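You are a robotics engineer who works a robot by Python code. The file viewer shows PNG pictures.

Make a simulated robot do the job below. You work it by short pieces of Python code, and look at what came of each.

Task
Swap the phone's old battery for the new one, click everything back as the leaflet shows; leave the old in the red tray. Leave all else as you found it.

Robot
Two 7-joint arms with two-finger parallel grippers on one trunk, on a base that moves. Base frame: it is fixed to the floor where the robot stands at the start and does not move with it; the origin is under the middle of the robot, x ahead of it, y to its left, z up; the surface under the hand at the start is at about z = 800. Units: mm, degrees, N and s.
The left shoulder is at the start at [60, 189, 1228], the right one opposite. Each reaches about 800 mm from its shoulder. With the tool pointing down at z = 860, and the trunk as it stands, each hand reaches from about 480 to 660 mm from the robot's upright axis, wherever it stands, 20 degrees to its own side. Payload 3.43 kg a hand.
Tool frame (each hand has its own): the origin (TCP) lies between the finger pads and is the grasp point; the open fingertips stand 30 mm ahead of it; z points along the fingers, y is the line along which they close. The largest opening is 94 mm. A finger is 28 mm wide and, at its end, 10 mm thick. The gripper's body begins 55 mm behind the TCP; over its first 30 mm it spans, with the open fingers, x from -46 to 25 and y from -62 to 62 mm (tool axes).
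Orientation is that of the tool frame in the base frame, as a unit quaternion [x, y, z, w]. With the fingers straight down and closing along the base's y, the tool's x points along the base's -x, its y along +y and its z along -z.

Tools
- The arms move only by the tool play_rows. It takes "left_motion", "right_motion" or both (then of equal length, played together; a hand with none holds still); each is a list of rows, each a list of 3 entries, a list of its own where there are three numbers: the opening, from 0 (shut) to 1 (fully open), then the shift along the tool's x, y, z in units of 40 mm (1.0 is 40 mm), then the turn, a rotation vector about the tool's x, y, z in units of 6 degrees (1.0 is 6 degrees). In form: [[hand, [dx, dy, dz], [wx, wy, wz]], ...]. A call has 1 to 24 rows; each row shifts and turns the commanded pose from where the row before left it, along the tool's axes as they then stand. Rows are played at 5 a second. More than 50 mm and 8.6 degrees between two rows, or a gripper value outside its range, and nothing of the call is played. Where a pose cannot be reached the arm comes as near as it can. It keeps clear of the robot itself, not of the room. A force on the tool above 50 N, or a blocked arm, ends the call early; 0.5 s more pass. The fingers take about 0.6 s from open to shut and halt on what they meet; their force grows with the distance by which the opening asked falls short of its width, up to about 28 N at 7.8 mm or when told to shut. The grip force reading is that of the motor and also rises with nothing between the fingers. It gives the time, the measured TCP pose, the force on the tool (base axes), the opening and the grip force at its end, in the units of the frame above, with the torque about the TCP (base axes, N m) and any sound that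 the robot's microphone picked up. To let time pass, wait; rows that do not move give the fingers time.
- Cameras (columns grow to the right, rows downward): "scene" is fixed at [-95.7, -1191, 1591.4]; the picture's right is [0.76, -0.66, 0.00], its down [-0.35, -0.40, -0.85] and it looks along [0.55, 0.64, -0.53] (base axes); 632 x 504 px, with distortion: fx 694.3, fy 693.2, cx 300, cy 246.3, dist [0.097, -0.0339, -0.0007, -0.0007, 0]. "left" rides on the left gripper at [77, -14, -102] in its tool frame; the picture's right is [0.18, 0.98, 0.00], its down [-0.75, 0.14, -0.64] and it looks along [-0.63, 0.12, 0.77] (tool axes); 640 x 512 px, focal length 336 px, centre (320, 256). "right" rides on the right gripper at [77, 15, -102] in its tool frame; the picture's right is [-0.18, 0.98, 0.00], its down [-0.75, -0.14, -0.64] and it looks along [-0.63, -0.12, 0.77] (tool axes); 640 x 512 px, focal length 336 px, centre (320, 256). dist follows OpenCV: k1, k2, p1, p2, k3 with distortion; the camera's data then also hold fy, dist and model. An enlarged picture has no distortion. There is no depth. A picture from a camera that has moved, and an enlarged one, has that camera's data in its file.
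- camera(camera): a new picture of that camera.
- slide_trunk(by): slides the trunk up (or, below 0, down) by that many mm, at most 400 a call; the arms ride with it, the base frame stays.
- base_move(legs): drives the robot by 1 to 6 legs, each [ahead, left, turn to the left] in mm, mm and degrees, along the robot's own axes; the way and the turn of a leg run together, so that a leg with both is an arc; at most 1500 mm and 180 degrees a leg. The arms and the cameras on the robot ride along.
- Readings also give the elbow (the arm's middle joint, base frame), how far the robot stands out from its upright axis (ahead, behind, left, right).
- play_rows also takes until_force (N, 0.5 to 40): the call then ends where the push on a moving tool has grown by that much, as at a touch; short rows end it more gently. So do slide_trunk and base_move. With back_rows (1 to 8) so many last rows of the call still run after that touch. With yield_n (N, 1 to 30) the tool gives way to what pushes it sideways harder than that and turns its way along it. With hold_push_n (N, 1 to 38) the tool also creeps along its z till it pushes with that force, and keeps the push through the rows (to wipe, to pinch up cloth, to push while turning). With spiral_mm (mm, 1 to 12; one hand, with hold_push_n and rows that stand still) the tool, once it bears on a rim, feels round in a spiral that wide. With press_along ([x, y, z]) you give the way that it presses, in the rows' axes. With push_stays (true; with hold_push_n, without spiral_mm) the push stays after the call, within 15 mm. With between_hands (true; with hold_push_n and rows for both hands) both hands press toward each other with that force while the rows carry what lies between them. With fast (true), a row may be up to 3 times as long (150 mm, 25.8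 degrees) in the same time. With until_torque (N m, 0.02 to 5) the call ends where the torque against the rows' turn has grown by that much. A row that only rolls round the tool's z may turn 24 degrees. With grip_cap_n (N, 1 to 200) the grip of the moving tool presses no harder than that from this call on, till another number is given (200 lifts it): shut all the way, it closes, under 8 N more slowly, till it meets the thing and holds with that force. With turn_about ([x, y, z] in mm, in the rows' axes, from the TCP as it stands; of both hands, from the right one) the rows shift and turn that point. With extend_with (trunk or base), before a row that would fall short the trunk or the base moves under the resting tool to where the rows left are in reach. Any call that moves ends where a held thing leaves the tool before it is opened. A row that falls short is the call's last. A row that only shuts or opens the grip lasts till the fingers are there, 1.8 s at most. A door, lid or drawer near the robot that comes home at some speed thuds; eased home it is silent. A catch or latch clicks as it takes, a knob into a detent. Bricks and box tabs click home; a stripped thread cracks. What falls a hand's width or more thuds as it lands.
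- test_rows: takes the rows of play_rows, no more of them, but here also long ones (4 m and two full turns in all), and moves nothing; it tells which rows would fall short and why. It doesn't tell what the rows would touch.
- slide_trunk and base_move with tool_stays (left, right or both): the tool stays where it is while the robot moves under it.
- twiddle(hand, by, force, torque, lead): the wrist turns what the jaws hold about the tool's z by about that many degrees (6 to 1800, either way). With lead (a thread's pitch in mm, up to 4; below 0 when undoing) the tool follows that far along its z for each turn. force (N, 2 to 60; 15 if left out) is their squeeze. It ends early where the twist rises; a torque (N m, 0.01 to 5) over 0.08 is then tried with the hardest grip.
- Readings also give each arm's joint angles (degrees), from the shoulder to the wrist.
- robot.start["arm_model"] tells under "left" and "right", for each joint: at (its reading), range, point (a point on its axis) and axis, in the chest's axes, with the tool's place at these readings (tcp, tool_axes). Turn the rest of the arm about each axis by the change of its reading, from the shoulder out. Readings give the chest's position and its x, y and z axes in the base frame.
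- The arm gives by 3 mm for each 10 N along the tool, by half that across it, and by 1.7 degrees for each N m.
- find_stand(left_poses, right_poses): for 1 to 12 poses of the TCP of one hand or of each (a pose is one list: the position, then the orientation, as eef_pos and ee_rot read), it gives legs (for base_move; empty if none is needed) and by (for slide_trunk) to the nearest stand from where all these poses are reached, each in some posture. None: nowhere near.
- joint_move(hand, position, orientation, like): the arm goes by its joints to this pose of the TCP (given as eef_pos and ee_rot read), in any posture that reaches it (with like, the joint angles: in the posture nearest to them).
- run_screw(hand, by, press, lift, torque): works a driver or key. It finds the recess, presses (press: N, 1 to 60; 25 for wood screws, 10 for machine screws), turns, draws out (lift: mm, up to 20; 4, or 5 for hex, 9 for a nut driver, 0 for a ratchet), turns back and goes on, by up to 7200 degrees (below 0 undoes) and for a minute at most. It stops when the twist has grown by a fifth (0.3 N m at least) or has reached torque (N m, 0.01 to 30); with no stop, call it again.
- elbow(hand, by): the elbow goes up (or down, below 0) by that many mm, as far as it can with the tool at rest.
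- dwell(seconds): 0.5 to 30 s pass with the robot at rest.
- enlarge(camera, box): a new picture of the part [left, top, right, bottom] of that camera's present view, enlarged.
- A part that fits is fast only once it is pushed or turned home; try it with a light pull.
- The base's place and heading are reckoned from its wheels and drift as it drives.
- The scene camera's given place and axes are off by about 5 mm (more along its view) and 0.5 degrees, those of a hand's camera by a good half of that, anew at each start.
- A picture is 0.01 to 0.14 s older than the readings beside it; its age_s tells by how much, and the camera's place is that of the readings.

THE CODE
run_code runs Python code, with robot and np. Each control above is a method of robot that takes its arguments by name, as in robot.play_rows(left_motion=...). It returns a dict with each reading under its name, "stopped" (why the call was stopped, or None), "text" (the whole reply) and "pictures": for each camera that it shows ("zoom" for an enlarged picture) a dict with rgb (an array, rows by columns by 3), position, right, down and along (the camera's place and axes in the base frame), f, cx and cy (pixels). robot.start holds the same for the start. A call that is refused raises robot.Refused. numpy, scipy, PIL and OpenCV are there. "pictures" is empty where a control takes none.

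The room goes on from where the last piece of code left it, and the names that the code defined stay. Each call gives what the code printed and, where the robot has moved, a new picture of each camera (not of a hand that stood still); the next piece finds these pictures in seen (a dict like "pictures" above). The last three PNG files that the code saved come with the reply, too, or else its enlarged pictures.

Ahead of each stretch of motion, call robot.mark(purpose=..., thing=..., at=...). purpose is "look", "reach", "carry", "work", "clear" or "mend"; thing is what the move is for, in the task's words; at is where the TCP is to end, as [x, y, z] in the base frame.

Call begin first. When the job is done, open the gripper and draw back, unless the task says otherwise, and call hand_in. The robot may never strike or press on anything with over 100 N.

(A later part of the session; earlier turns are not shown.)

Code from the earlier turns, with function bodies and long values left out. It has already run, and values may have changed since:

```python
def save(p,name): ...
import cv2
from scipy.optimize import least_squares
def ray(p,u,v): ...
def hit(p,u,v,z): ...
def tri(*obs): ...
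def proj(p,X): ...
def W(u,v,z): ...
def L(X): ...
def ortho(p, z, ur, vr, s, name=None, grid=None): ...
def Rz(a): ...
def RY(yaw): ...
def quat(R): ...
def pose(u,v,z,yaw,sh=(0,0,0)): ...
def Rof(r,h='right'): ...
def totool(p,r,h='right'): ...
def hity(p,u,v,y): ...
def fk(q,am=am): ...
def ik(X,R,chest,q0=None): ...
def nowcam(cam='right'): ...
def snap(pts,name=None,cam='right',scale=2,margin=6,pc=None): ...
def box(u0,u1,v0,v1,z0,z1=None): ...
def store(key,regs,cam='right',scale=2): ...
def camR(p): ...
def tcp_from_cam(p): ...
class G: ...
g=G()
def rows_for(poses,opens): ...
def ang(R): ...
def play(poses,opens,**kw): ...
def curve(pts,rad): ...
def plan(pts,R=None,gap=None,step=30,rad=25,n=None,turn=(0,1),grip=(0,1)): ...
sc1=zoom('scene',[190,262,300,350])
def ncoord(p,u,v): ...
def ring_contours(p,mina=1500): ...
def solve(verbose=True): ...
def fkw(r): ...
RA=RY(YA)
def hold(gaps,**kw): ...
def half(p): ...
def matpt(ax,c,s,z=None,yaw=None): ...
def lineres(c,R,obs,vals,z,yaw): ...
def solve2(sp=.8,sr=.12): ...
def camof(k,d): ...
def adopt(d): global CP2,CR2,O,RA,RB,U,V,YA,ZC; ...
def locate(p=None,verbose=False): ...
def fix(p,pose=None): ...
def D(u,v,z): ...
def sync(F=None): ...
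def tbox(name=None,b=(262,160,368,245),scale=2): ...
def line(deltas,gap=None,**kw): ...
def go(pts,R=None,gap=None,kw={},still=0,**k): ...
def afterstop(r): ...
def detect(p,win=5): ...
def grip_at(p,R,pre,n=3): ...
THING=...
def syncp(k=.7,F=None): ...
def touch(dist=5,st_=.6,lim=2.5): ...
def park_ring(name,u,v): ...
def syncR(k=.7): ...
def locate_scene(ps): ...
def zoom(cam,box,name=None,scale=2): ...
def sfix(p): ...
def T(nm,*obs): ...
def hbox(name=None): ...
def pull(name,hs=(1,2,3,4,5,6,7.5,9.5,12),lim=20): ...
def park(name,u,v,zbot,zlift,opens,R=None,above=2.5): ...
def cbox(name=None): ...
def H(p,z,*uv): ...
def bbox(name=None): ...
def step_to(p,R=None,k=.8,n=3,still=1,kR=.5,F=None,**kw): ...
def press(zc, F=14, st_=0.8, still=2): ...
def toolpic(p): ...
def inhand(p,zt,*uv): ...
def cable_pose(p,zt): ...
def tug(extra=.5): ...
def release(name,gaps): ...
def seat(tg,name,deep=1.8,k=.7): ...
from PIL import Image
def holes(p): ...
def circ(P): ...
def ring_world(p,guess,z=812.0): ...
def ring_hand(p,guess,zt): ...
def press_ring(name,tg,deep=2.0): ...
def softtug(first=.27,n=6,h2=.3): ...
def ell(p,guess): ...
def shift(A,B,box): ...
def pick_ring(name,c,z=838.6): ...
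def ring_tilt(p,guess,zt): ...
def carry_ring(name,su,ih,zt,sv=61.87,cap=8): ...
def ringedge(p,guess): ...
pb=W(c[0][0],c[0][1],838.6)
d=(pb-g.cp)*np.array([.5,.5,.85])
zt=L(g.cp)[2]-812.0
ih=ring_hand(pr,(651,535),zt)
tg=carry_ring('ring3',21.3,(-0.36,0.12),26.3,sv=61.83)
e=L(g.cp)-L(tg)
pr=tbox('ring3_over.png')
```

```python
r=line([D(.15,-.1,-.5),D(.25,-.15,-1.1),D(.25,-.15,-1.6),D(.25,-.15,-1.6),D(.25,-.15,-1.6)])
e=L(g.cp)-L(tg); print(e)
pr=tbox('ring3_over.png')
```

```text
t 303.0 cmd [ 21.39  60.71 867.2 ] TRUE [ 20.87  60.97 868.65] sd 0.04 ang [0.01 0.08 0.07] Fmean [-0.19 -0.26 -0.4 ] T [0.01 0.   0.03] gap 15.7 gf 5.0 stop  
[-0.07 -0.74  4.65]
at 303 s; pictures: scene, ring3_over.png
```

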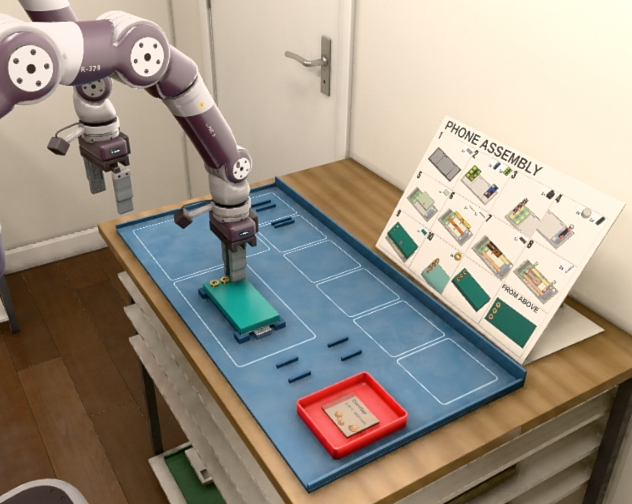

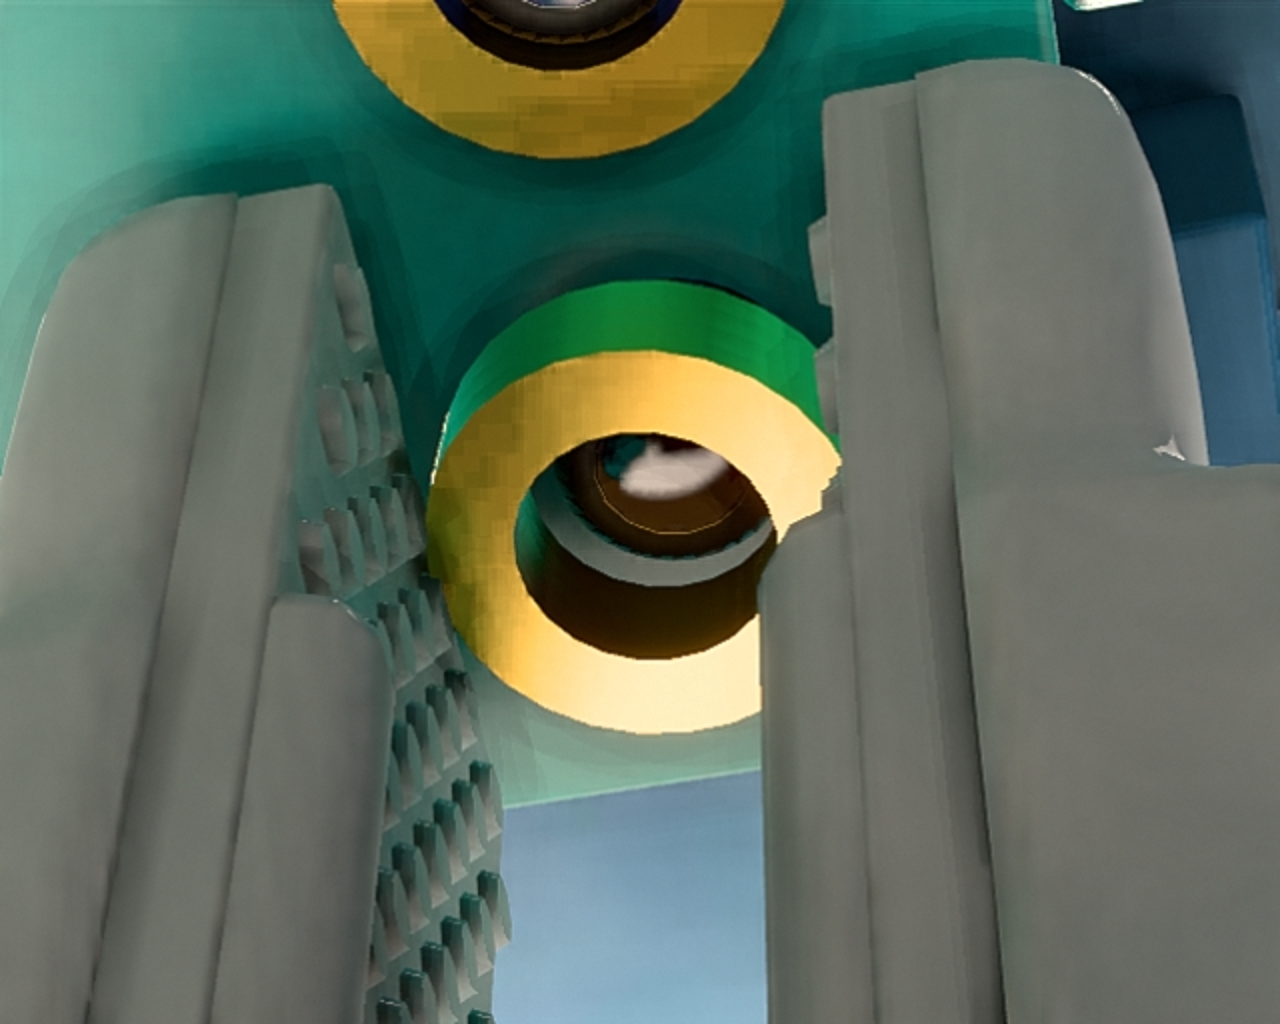

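```python
r=line([D(0,.1,-.5),D(0,.3,-1.0),D(0,.45,-1.5),D(0,.45,-1.7),D(0,.45,-1.7),D(0,.45,-1.7)])
e=L(g.cp)-L(tg); print(e)
pr=tbox('ring3_over.png')
print(ring_tilt(pr,(650,545),zt))
```

```text
t 304.3 cmd [ 21.39  61.16 865.5 ] TRUE [ 21.07  61.93 866.47] sd 0.04 ang [0.01 0.09 0.06] Fmean [-0.1   0.08  0.  ] T [ 0.01 -0.01  0.01] gap 15.6 gf 5.3 stop  
[0.13 0.22 2.47]
(array([-0.95, -0.16, -0.67]), array([154.4,  33.5]), 0.011)
at 304 s; pictures: scene, ring3_over.png
```

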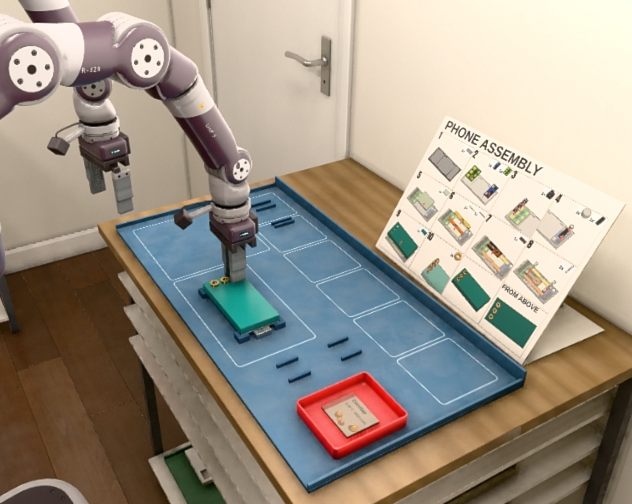

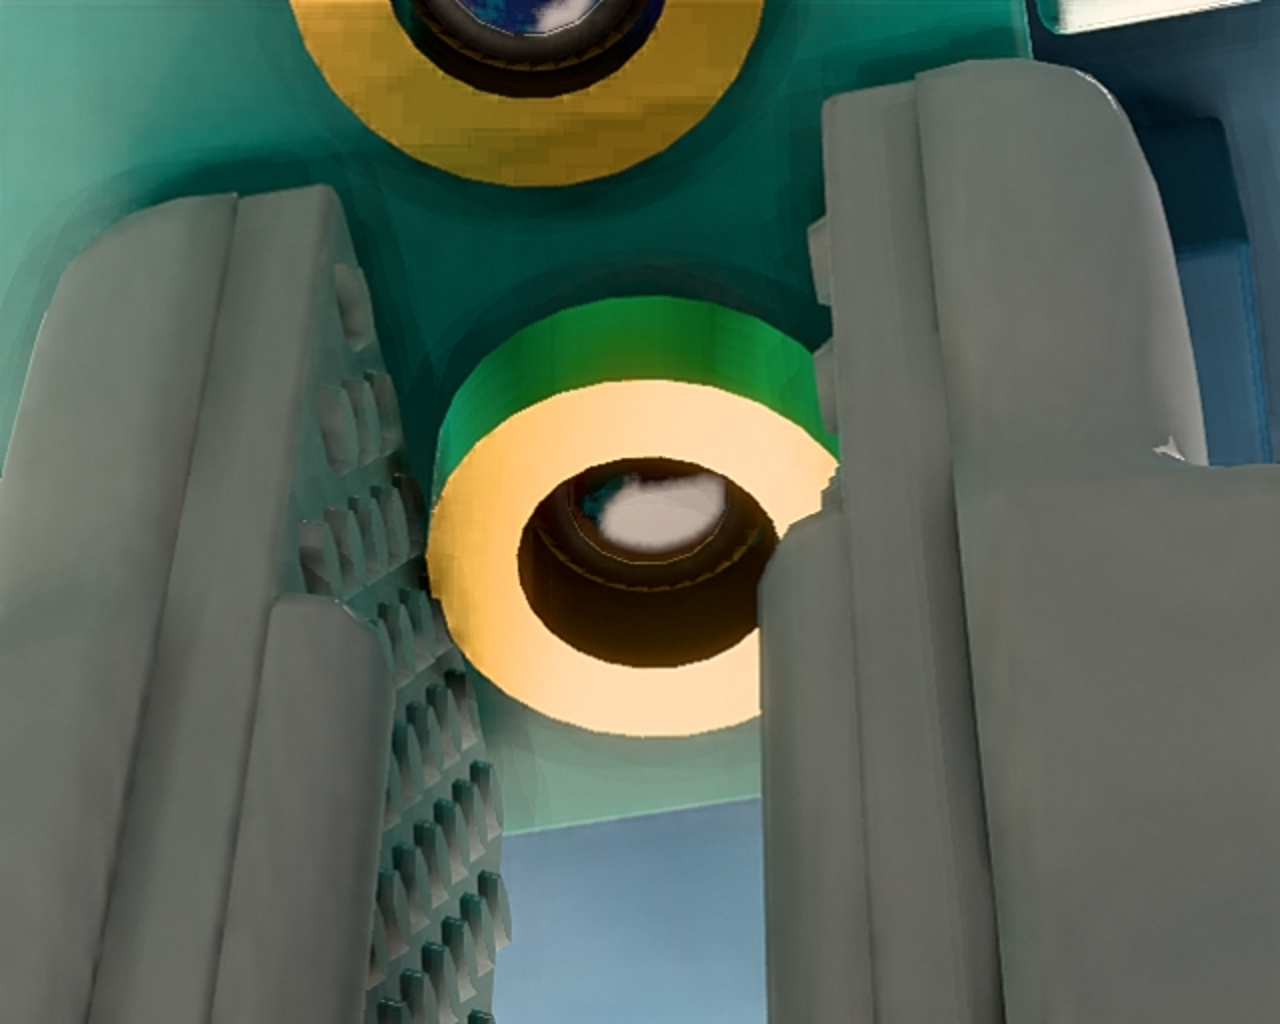

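```python
def ring_tilt(p,guess,zt,px=None):
    px=px or ringedge(p,guess)
    A=np.array(inhand(p,zt,*px)); B=np.array(inhand(p,zt+10,*px))
    def res(x):
        cx,cy,cz,ax,ay=x
        d=(B-A)/10
        t=(cz+ax*(A[:,0]-cx)+ay*(A[:,1]-cy))/(1-ax*d[:,0]-ay*d[:,1])
        P=np.c_[A+d*t[:,None],t]
        return np.linalg.norm(P-[cx,cy,cz],axis=1)-4.765
    s=least_squares(res,[0,0,0,0,0],loss='cauchy',f_scale=.04,bounds=([-4,-4,-4,-.5,-.5],[4,4,4,.5,.5]))
    return np.round(s.x[:3],2),np.round(np.degrees(np.arctan(s.x[3:])),1),round(float(np.median(np.abs(s.fun))),3),len(px)
rt=ring_tilt(pr,(650,562),zt); print(zt,rt)
zl_=L(g.cp)[2]-836.78
print(zl_,circ(inhand(pr,zl_,(568,500),(650,563),(730,500),(590,538),(710,540),(620,557),(685,556))))
```

```text
26.83425700859459 (array([-1.07, -0.18, -0.76]), array([-6.5, -1.9]), 0.011, 52)
29.687920497299956 (array([-0.24, -0.07,  2.97]), np.float64(0.018412015278891136), 7)
at 304 s; pictures: none, as the robot has not moved
```

```python
robot.mark(purpose='work',thing=THING['ring3'],at=tg.tolist())
h=g.cp[2]-863.85+1.6
r=line([D(-.3*min(1,2*f),0,-h*f) for f in (.25,.5,.75,1,1,1)],grip_cap_n=10)
print(L(g.cp)-L(tg),r.get('heard'))
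pr=tbox('ring3_seat.png')
print(ring_tilt(pr,(650,545),L(g.cp)[2]-837.7), ring_world(pr,(650,545),837.7))
```

```text
t 305.6 cmd [ 21.09  61.16 861.28] TRUE [ 20.68  61.82 863.82] sd 0.05 ang [-0.03 -0.3  -0.19] Fmean [-0.19  0.84  7.21] T [ 0.01  0.02 -0.02] gap 15.6 gf 8.0 stop  
[-0.26  0.11 -0.18] None
(array([-1.22, -0.22,  0.21]), array([-6.2, -1.8]), 0.01, 41) (array([21.81, 61.5 ,  4.56]), np.float64(0.06478438964272648), 41)
at 306 s; pictures: scene, ring3_seat.png
```

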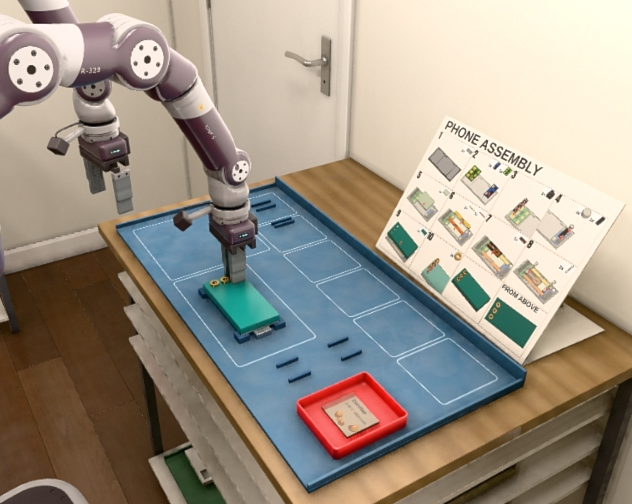

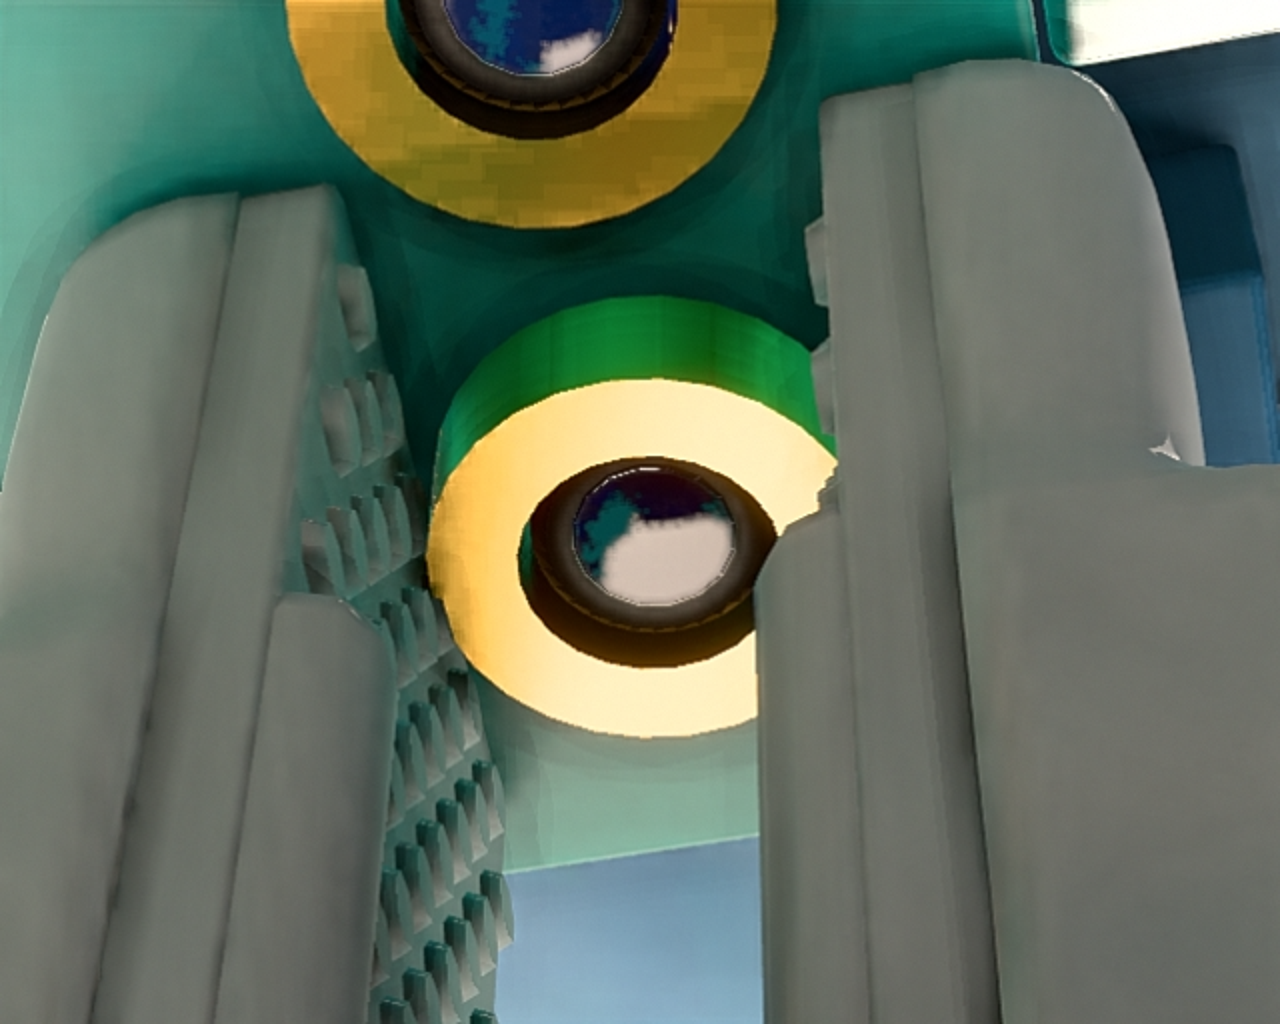

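```python
robot.mark(purpose='mend',thing=THING['ring3'],at=W(21.3,61.8,865.2).tolist())
r=play([(g.p+D(.3*h/3,0,h),g.R) for h in (.8,1.6,2.4,3.0,3.0)],[17/94,20/94,20/94,20/94,20/94])
print(r.get('heard'))
pr=tbox('ring3_open.png')
print(ring_tilt(pr,(650,535),L(g.cp)[2]-837.7), ring_world(pr,(650,535),837.7))
```

```text
t 307.4 cmd [ 21.39  61.16 864.28] TRUE [ 20.64  62.07 865.06] sd 0.05 ang [-0.04 -0.12 -0.18] F [ 0.2   0.03 -0.5 ] T [-0.03  0.    0.01] gap 20.7 gf 0.0 stop  
None
(array([-0.65, -0.48, -0.85]), array([-0.4, -0.1]), 0.016, 60) (array([21.87, 61.4 ,  4.79]), np.float64(0.017367146793318522), 60)
at 307 s; pictures: scene, right, ring3_open.png
```

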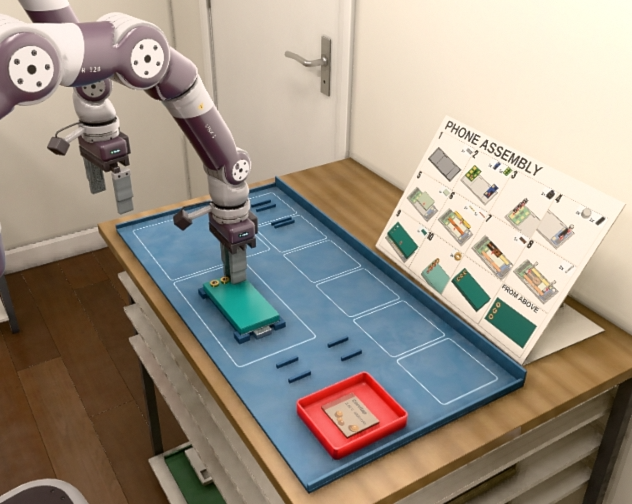

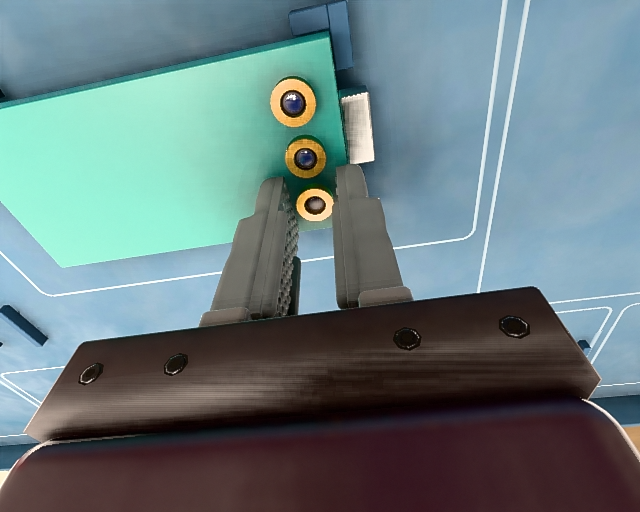

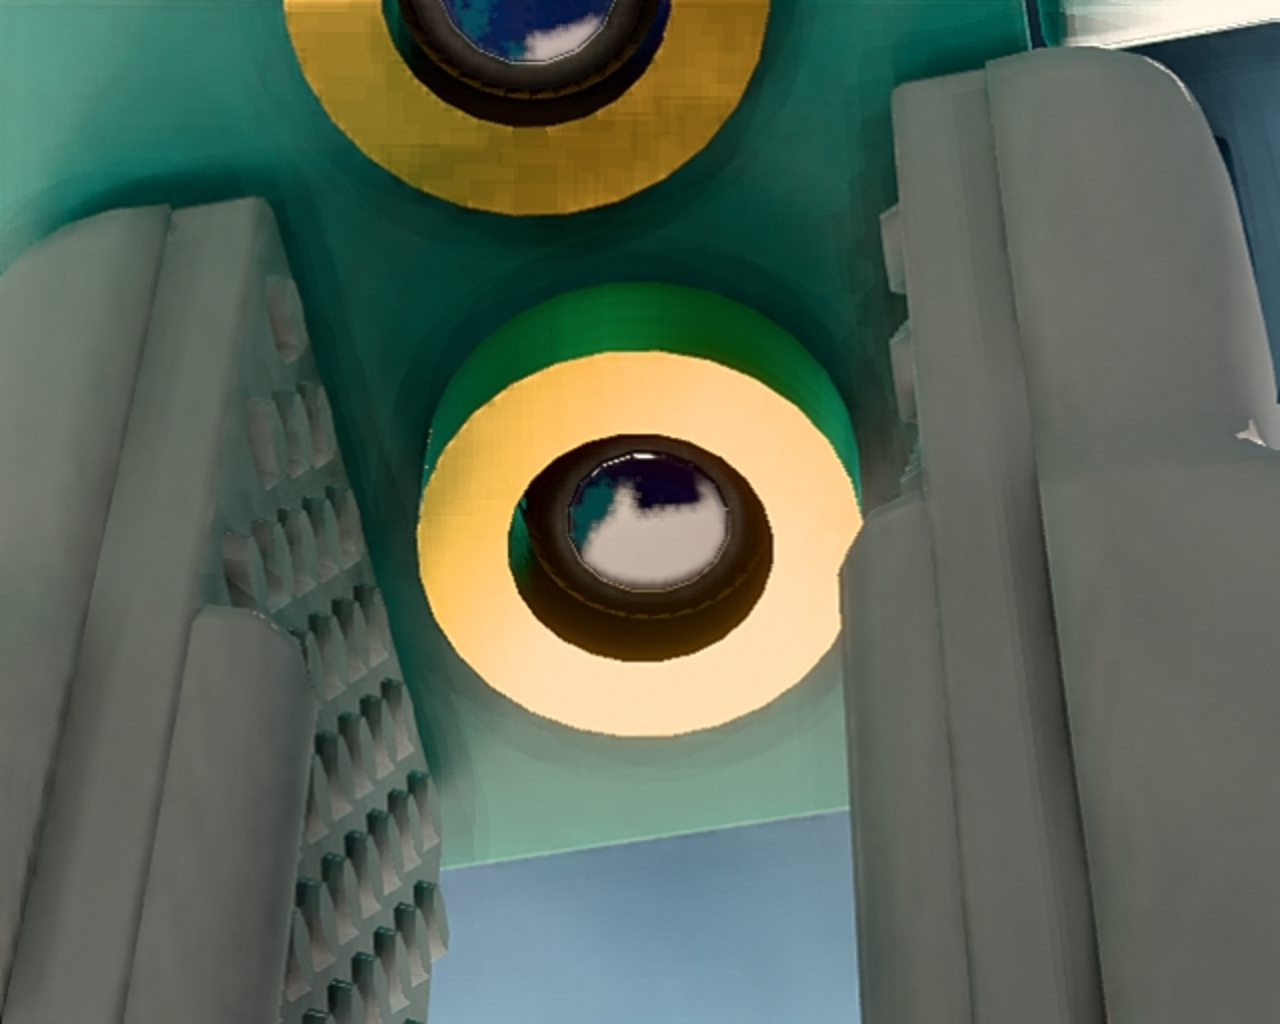

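```python
d=D(.3,-.15,.9)
r=play([(g.p+d*f,g.R) for f in (.6,1,1,1,1)],[20/94,20/94,0,0,0],grip_cap_n=7.5)
print(r.get('heard'))
pr=tbox('ring3_regrip.png')
print(ring_tilt(pr,(650,535),L(g.cp)[2]-837.7), ring_world(pr,(650,535),837.7))
```

```text
t 308.9 cmd [ 21.69  61.01 865.18] TRUE [ 21.37  61.51 866.21] sd 0.05 ang [ 0.   -0.09 -0.07] Fmean [ 0.97  1.11 -0.11] T [ 0.03 -0.04 -0.04] gap 15.4 gf 7.9 stop  
None
(array([ 0.29, -0.08, -1.14]), array([-0.5, -0.4]), 0.013, 45) (array([21.8 , 61.25,  4.8 ]), np.float64(0.01500129529565708), 45)
at 309 s; pictures: scene, right, ring3_regrip.png
```

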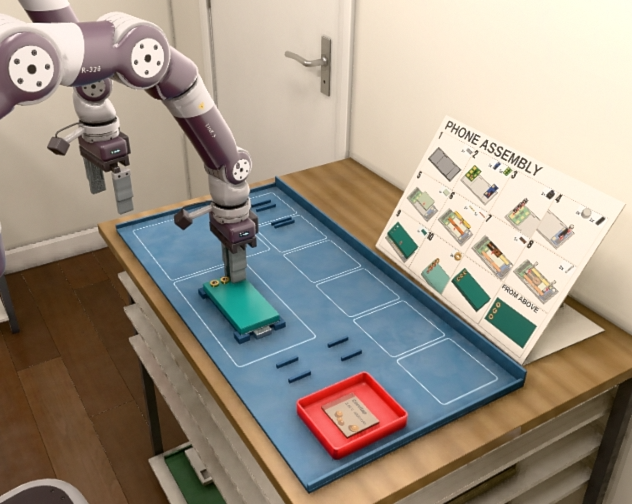

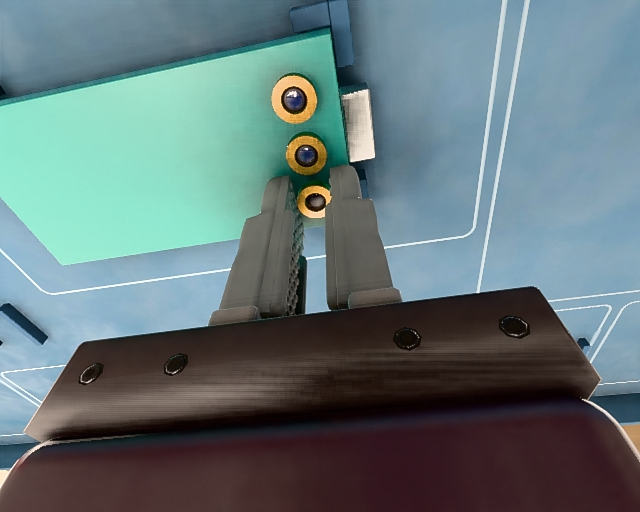

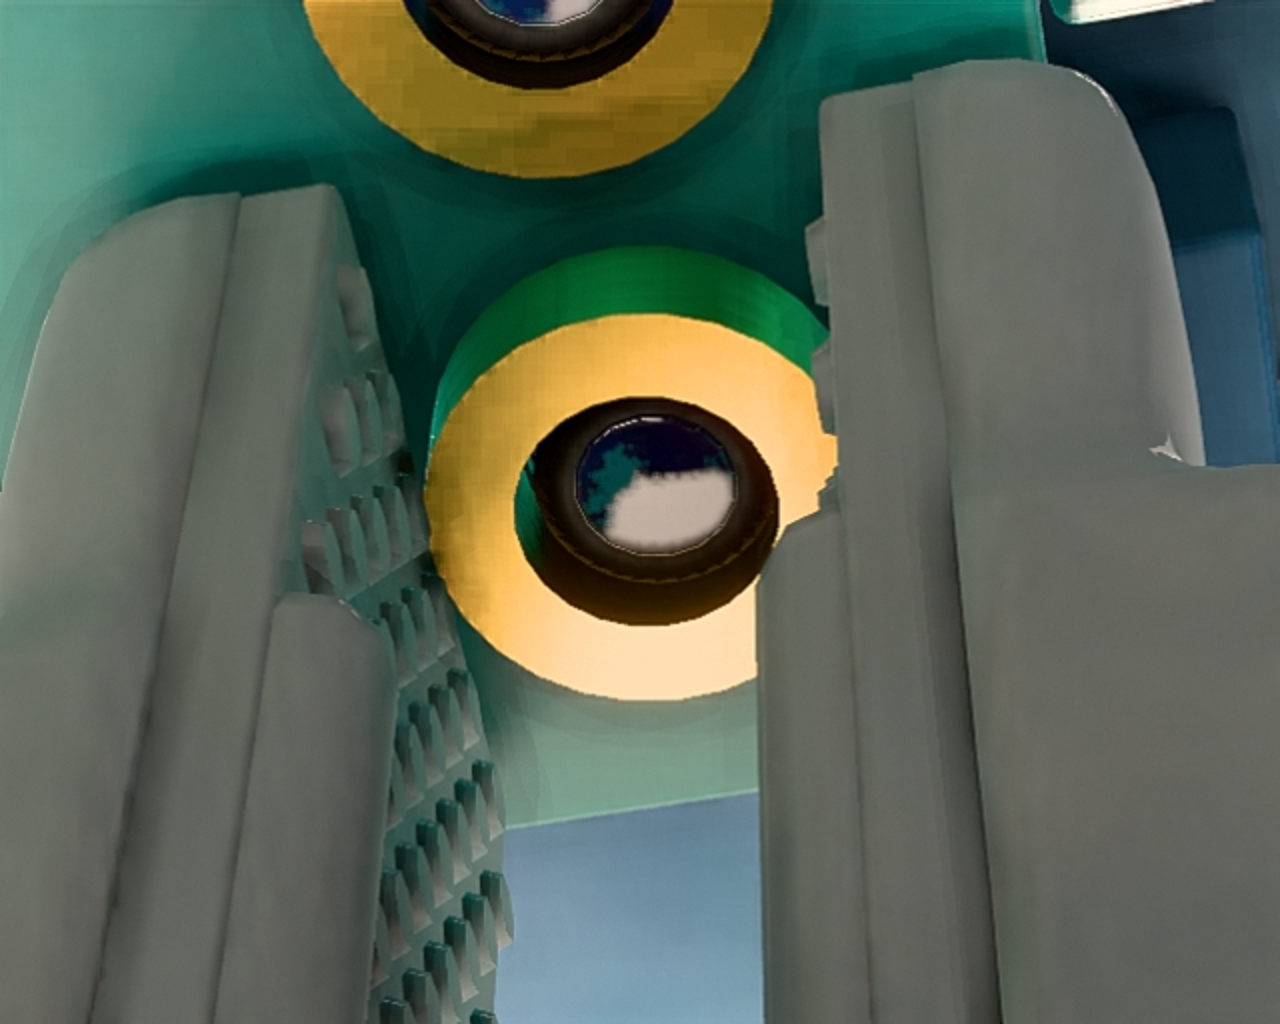

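```python
robot.mark(purpose='work',thing=THING['ring3'],at=W(21.4,61.85,864.9).tolist())
r=line([D(.05,.2,-1),D(.1,.3,-2),D(.1,.3,-2.8),D(.1,.3,-3.3),D(.1,.3,-3.3),D(.1,.3,-3.3)],grip_cap_n=14)
print(r.get('heard'))
pr=tbox('ring3_seat.png')
print(ring_tilt(pr,(650,525),L(g.cp)[2]-837.7), ring_world(pr,(650,525),837.7))
```

```text
t 310.2 cmd [ 21.79  61.31 861.88] TRUE [ 21.65  61.96 864.79] sd 0.04 ang [-0.03 -0.15 -0.18] Fmean [ 1.02 -1.83  5.86] T [-0.08 -0.03  0.  ] gap 15.2 gf 13.6 stop  {'heard': 'snap'}
snap
(array([ 0.29, -0.1 ,  0.25]), array([-0.4, -0.3]), 0.01, 54) (array([21.29, 61.81,  4.75]), np.float64(0.01083034316613718), 54)
at 310 s; pictures: scene, ring3_seat.png
```

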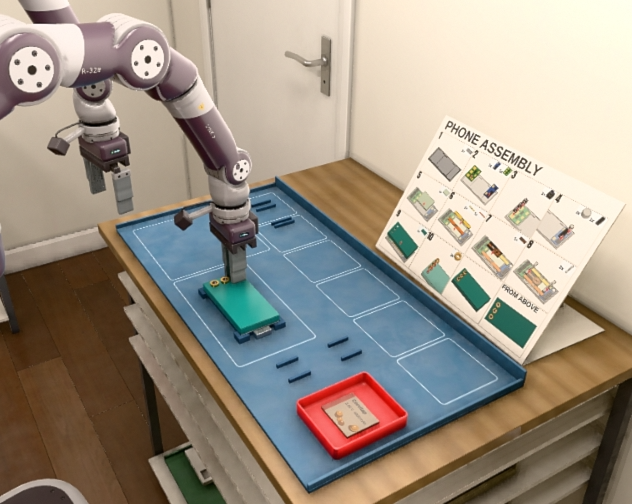

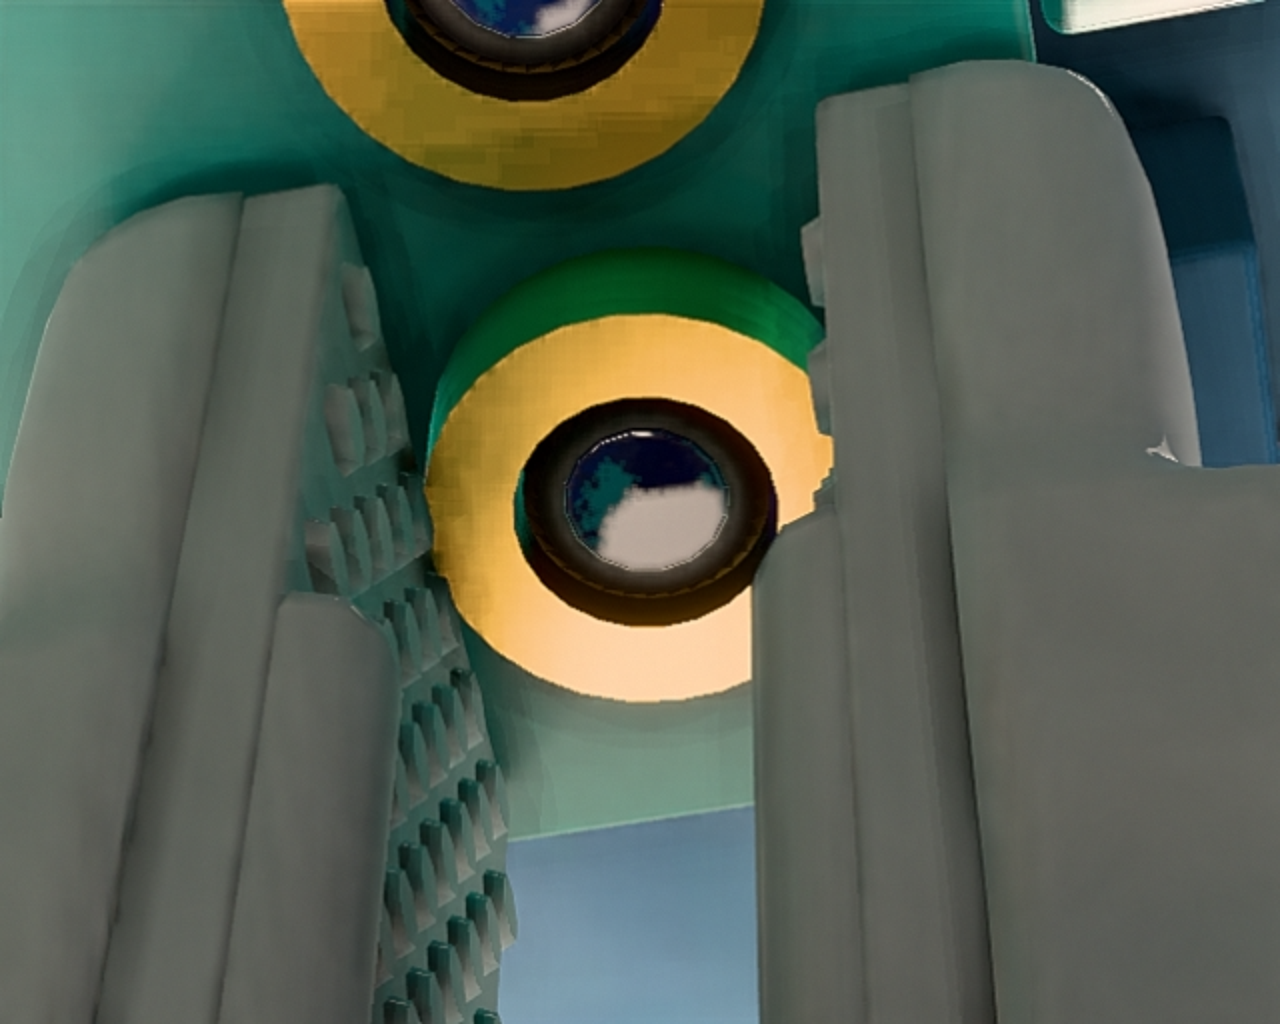

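```python
end=W(-30,62,960)
robot.mark(purpose='clear',thing=THING['ring3'],at=end.tolist())
r=play([(g.p,g.R)]*3,[17/94,22/94,22/94])
print(r.get('heard'))
pr=tbox('ring3_rel.png')
print(ring_tilt(pr,(650,525),L(g.cp)[2]-837.7), ring_world(pr,(650,525),837.7))
if not r.get('heard'):
    syncp(.3)
    p0=L(g.p)
    r=go([W(p0[0],p0[1],905),end],RA,94,grip=(.3,1),still=1,kw=dict(grip_cap_n=200))
    print(r.get('heard'))
```

```text
t 311.6 cmd [ 21.79  61.31 861.88] TRUE [ 21.36  62.31 864.71] sd 0.04 ang [-0.05 -0.06 -0.3 ] Fmean [-0.06 -0.49  0.14] T [-0.    0.02 -0.02] gap 21.4 gf 0.0 stop  
None
(array([-0.11, -0.44,  0.3 ]), array([-0.2, -0.4]), 0.012, 60) (array([21.34, 61.77,  4.75]), np.float64(0.013399168161050579), 60)
t 313.4 cmd [-30.  62. 960.] TRUE [-31.6   62.37 959.14] sd 0.05 ang [ 0.02 -0.1  -0.05] F [-0.01 -0.51 -0.3 ] T [-0.01 -0.01 -0.01] gap 93.8 gf 0.0 stop  
None
at 313 s; pictures: scene, right, ring3_rel.png
```

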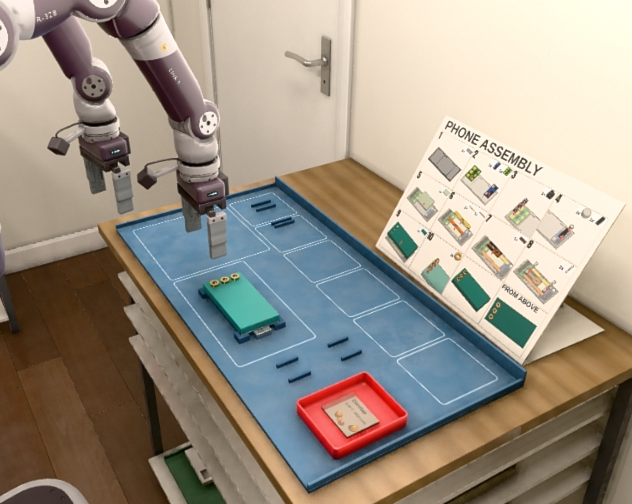

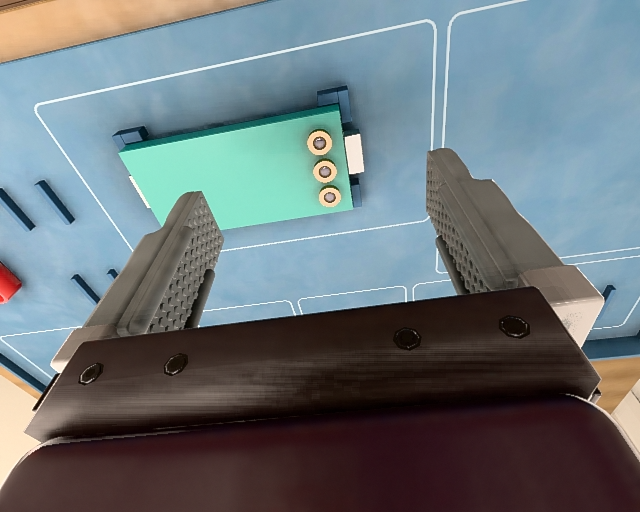

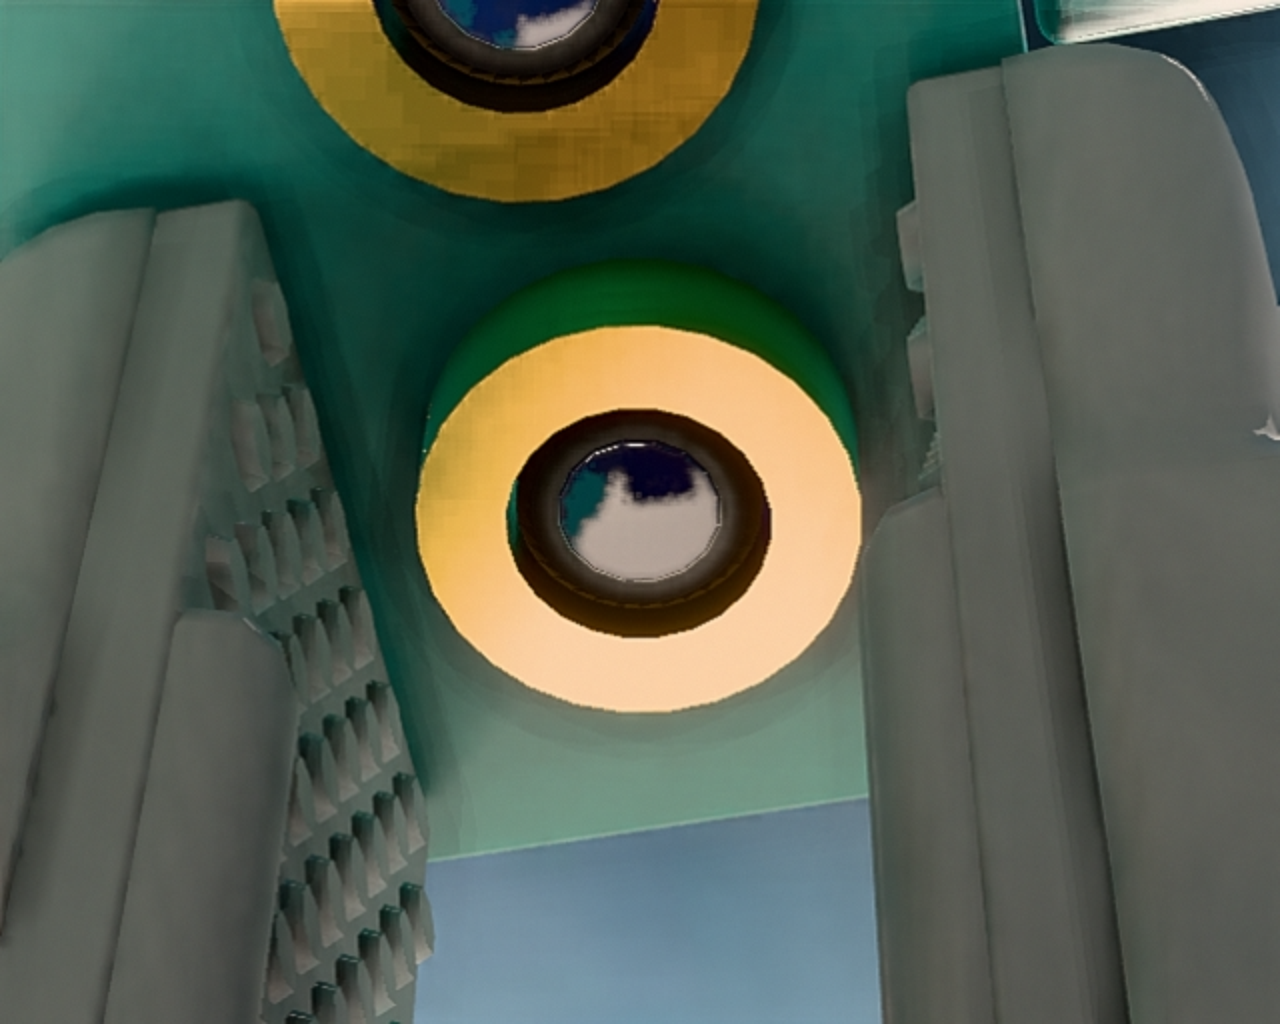

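```python
a=zoom('scene',[195,265,295,345],'final_phone.png')
b=zoom('right',[270,120,380,215],'final_rings.png')
c_=zoom('scene',[285,360,420,468],'final_tray.png')
for nm_ in ('zs','zs2','zs3','sc1','sA','sB','sc'):
    o=globals().get(nm_)
    if isinstance(o,dict) and 'rgb' in o: print(nm_,o['rgb'].shape,round(float(o['f']),1),round(float(o['cx']),1),round(float(o['cy']),1))
print(a['rgb'].shape,a['f'],a['cx'],a['cy'])
```

```text
zs (1008, 1264, 3) 8337.0 1260.9 -188.5
zs2 (1008, 1264, 3) 7994.0 459.9 -847.5
zs3 (1008, 1264, 3) 6781.6 97.9 -1105.1
sc1 (1008, 1264, 3) 7958.8 1261.1 -179.9
sA (1008, 1264, 3) 15535.6 2060.5 -665.1
sB (1008, 1264, 3) 15564.2 1615.7 -1160.3
sc (1008, 1264, 3) 2057.2 559.7 255.9
(1008, 1264, 3) 8752.8 1322.9 -236.5
at 313 s; pictures: final_phone.png, final_rings.png, final_tray.png
```

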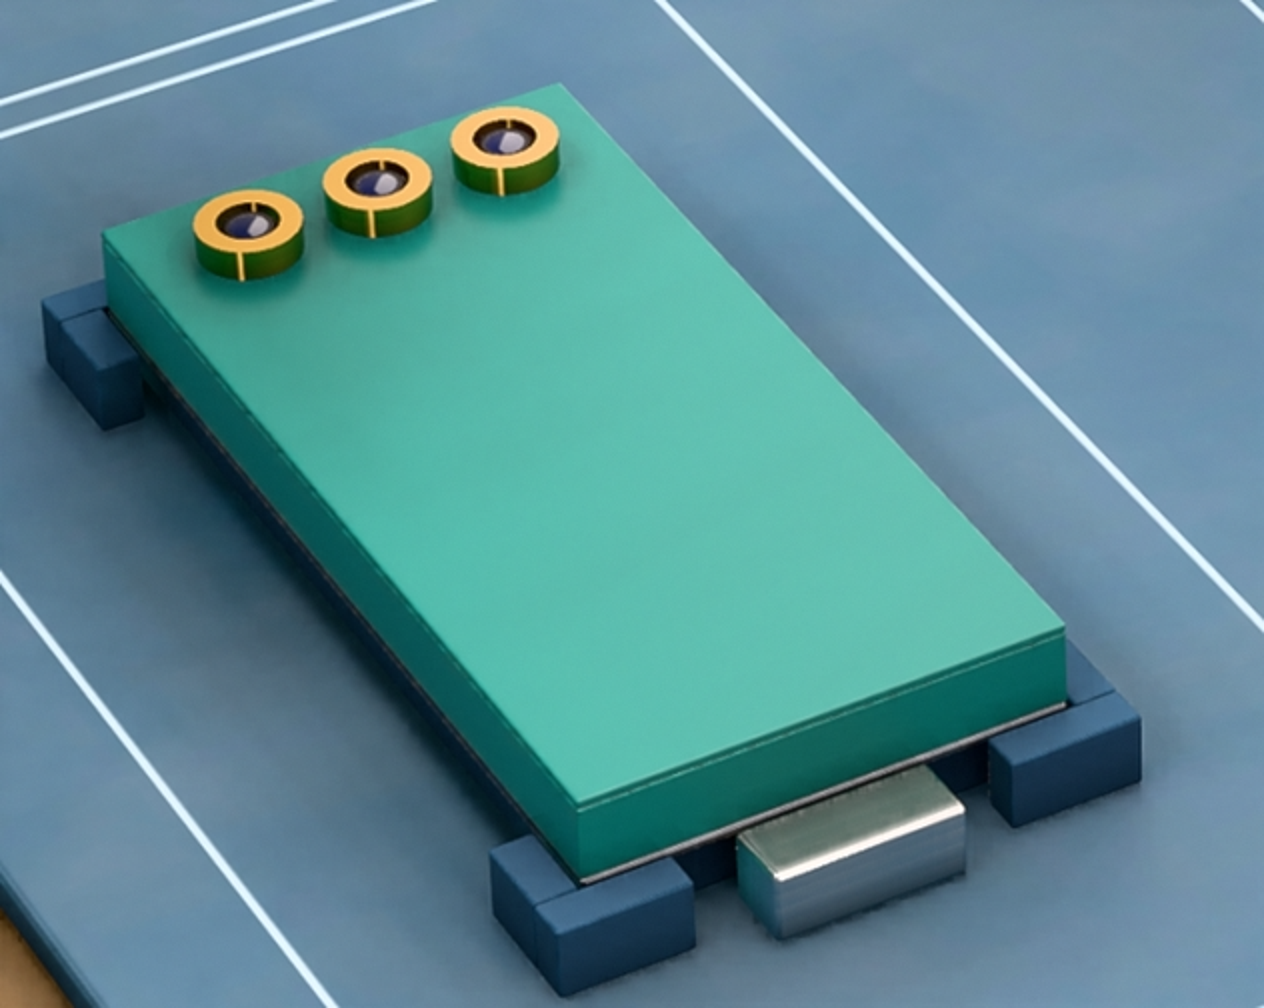

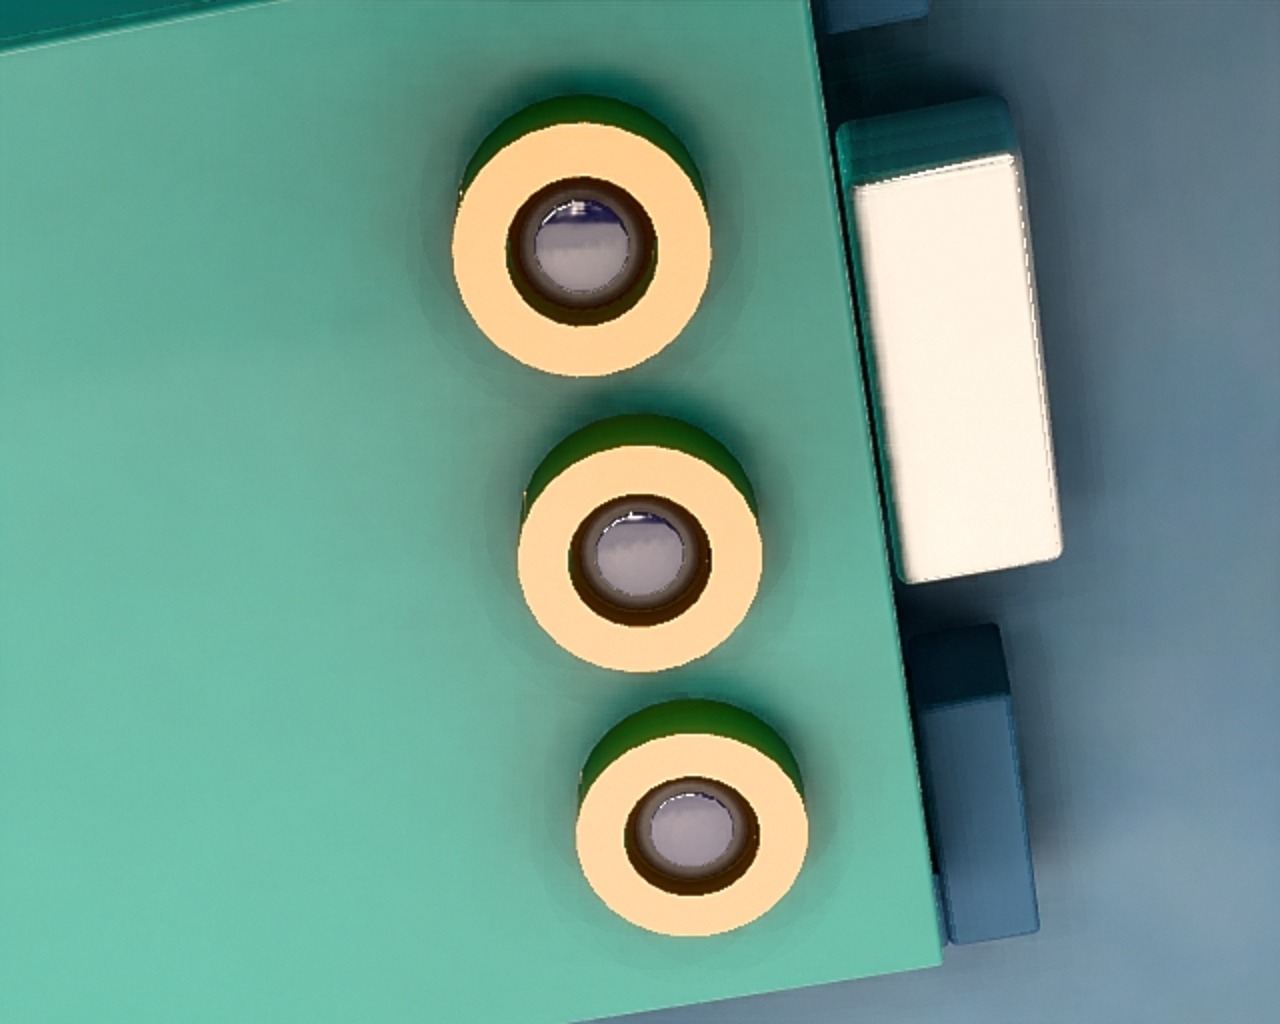

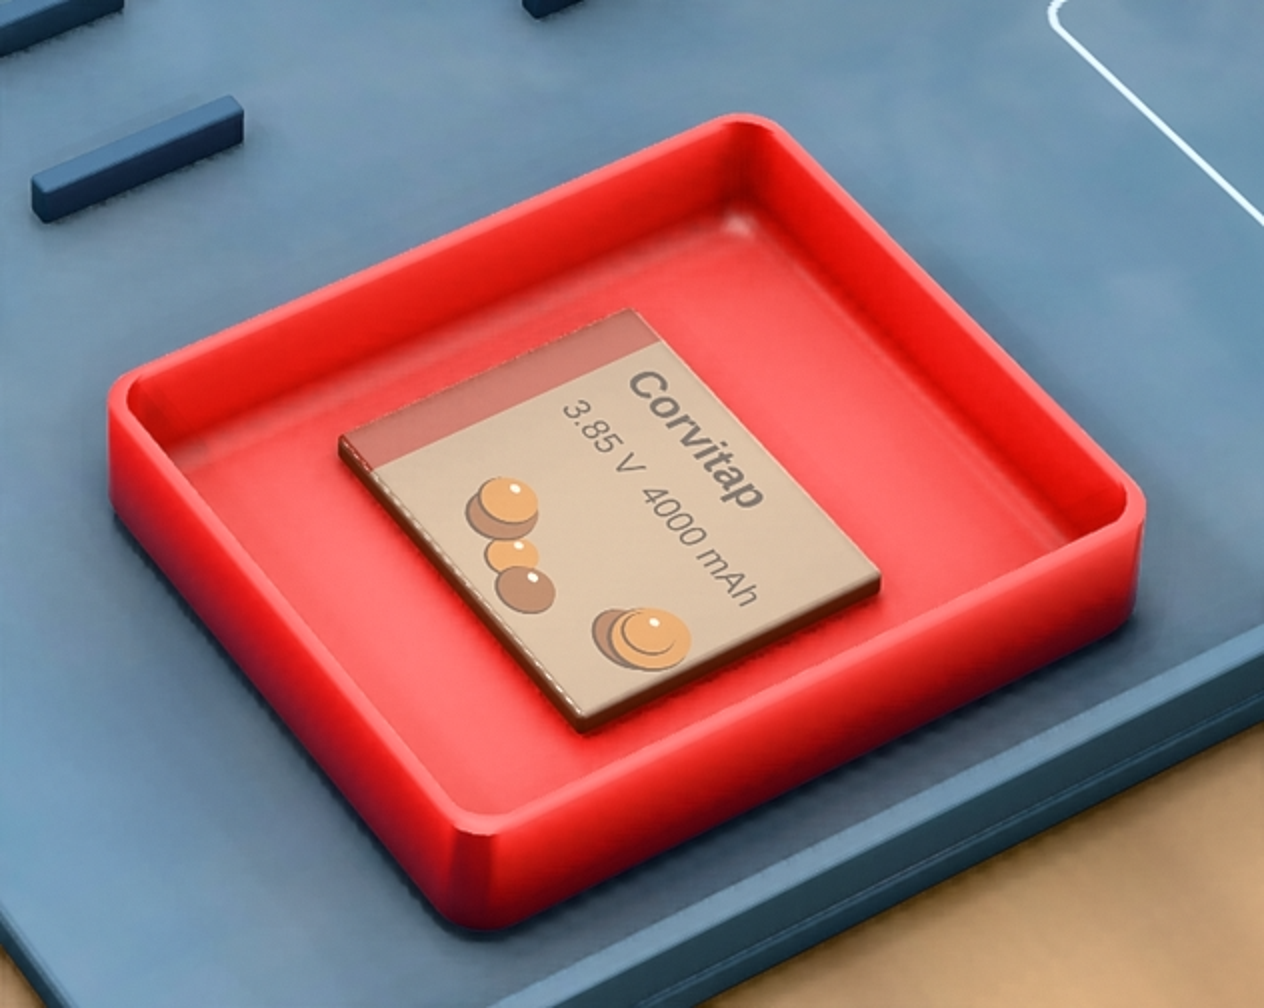

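```python
o=sc1
def Km(p): return np.array([[p['f'],0,p['cx']],[0,p['f'],p['cy']],[0,0,1.]])
def Rm(p): return np.array([p['right'],p['down'],p['along']],float)
Hm=Km(a)@np.linalg.inv(Km(o))
w=cv2.warpPerspective(o['rgb'],Hm,(1264,1008))
ga=cv2.cvtColor(a['rgb'],cv2.COLOR_RGB2GRAY); gw=cv2.cvtColor(w,cv2.COLOR_RGB2GRAY)
Image.fromarray(np.dstack([gw,ga,ga])).save('overlay.png')
Image.fromarray(w).save('start_phone.png')
```

```text
at 313 s; pictures: overlay.png, start_phone.png
```

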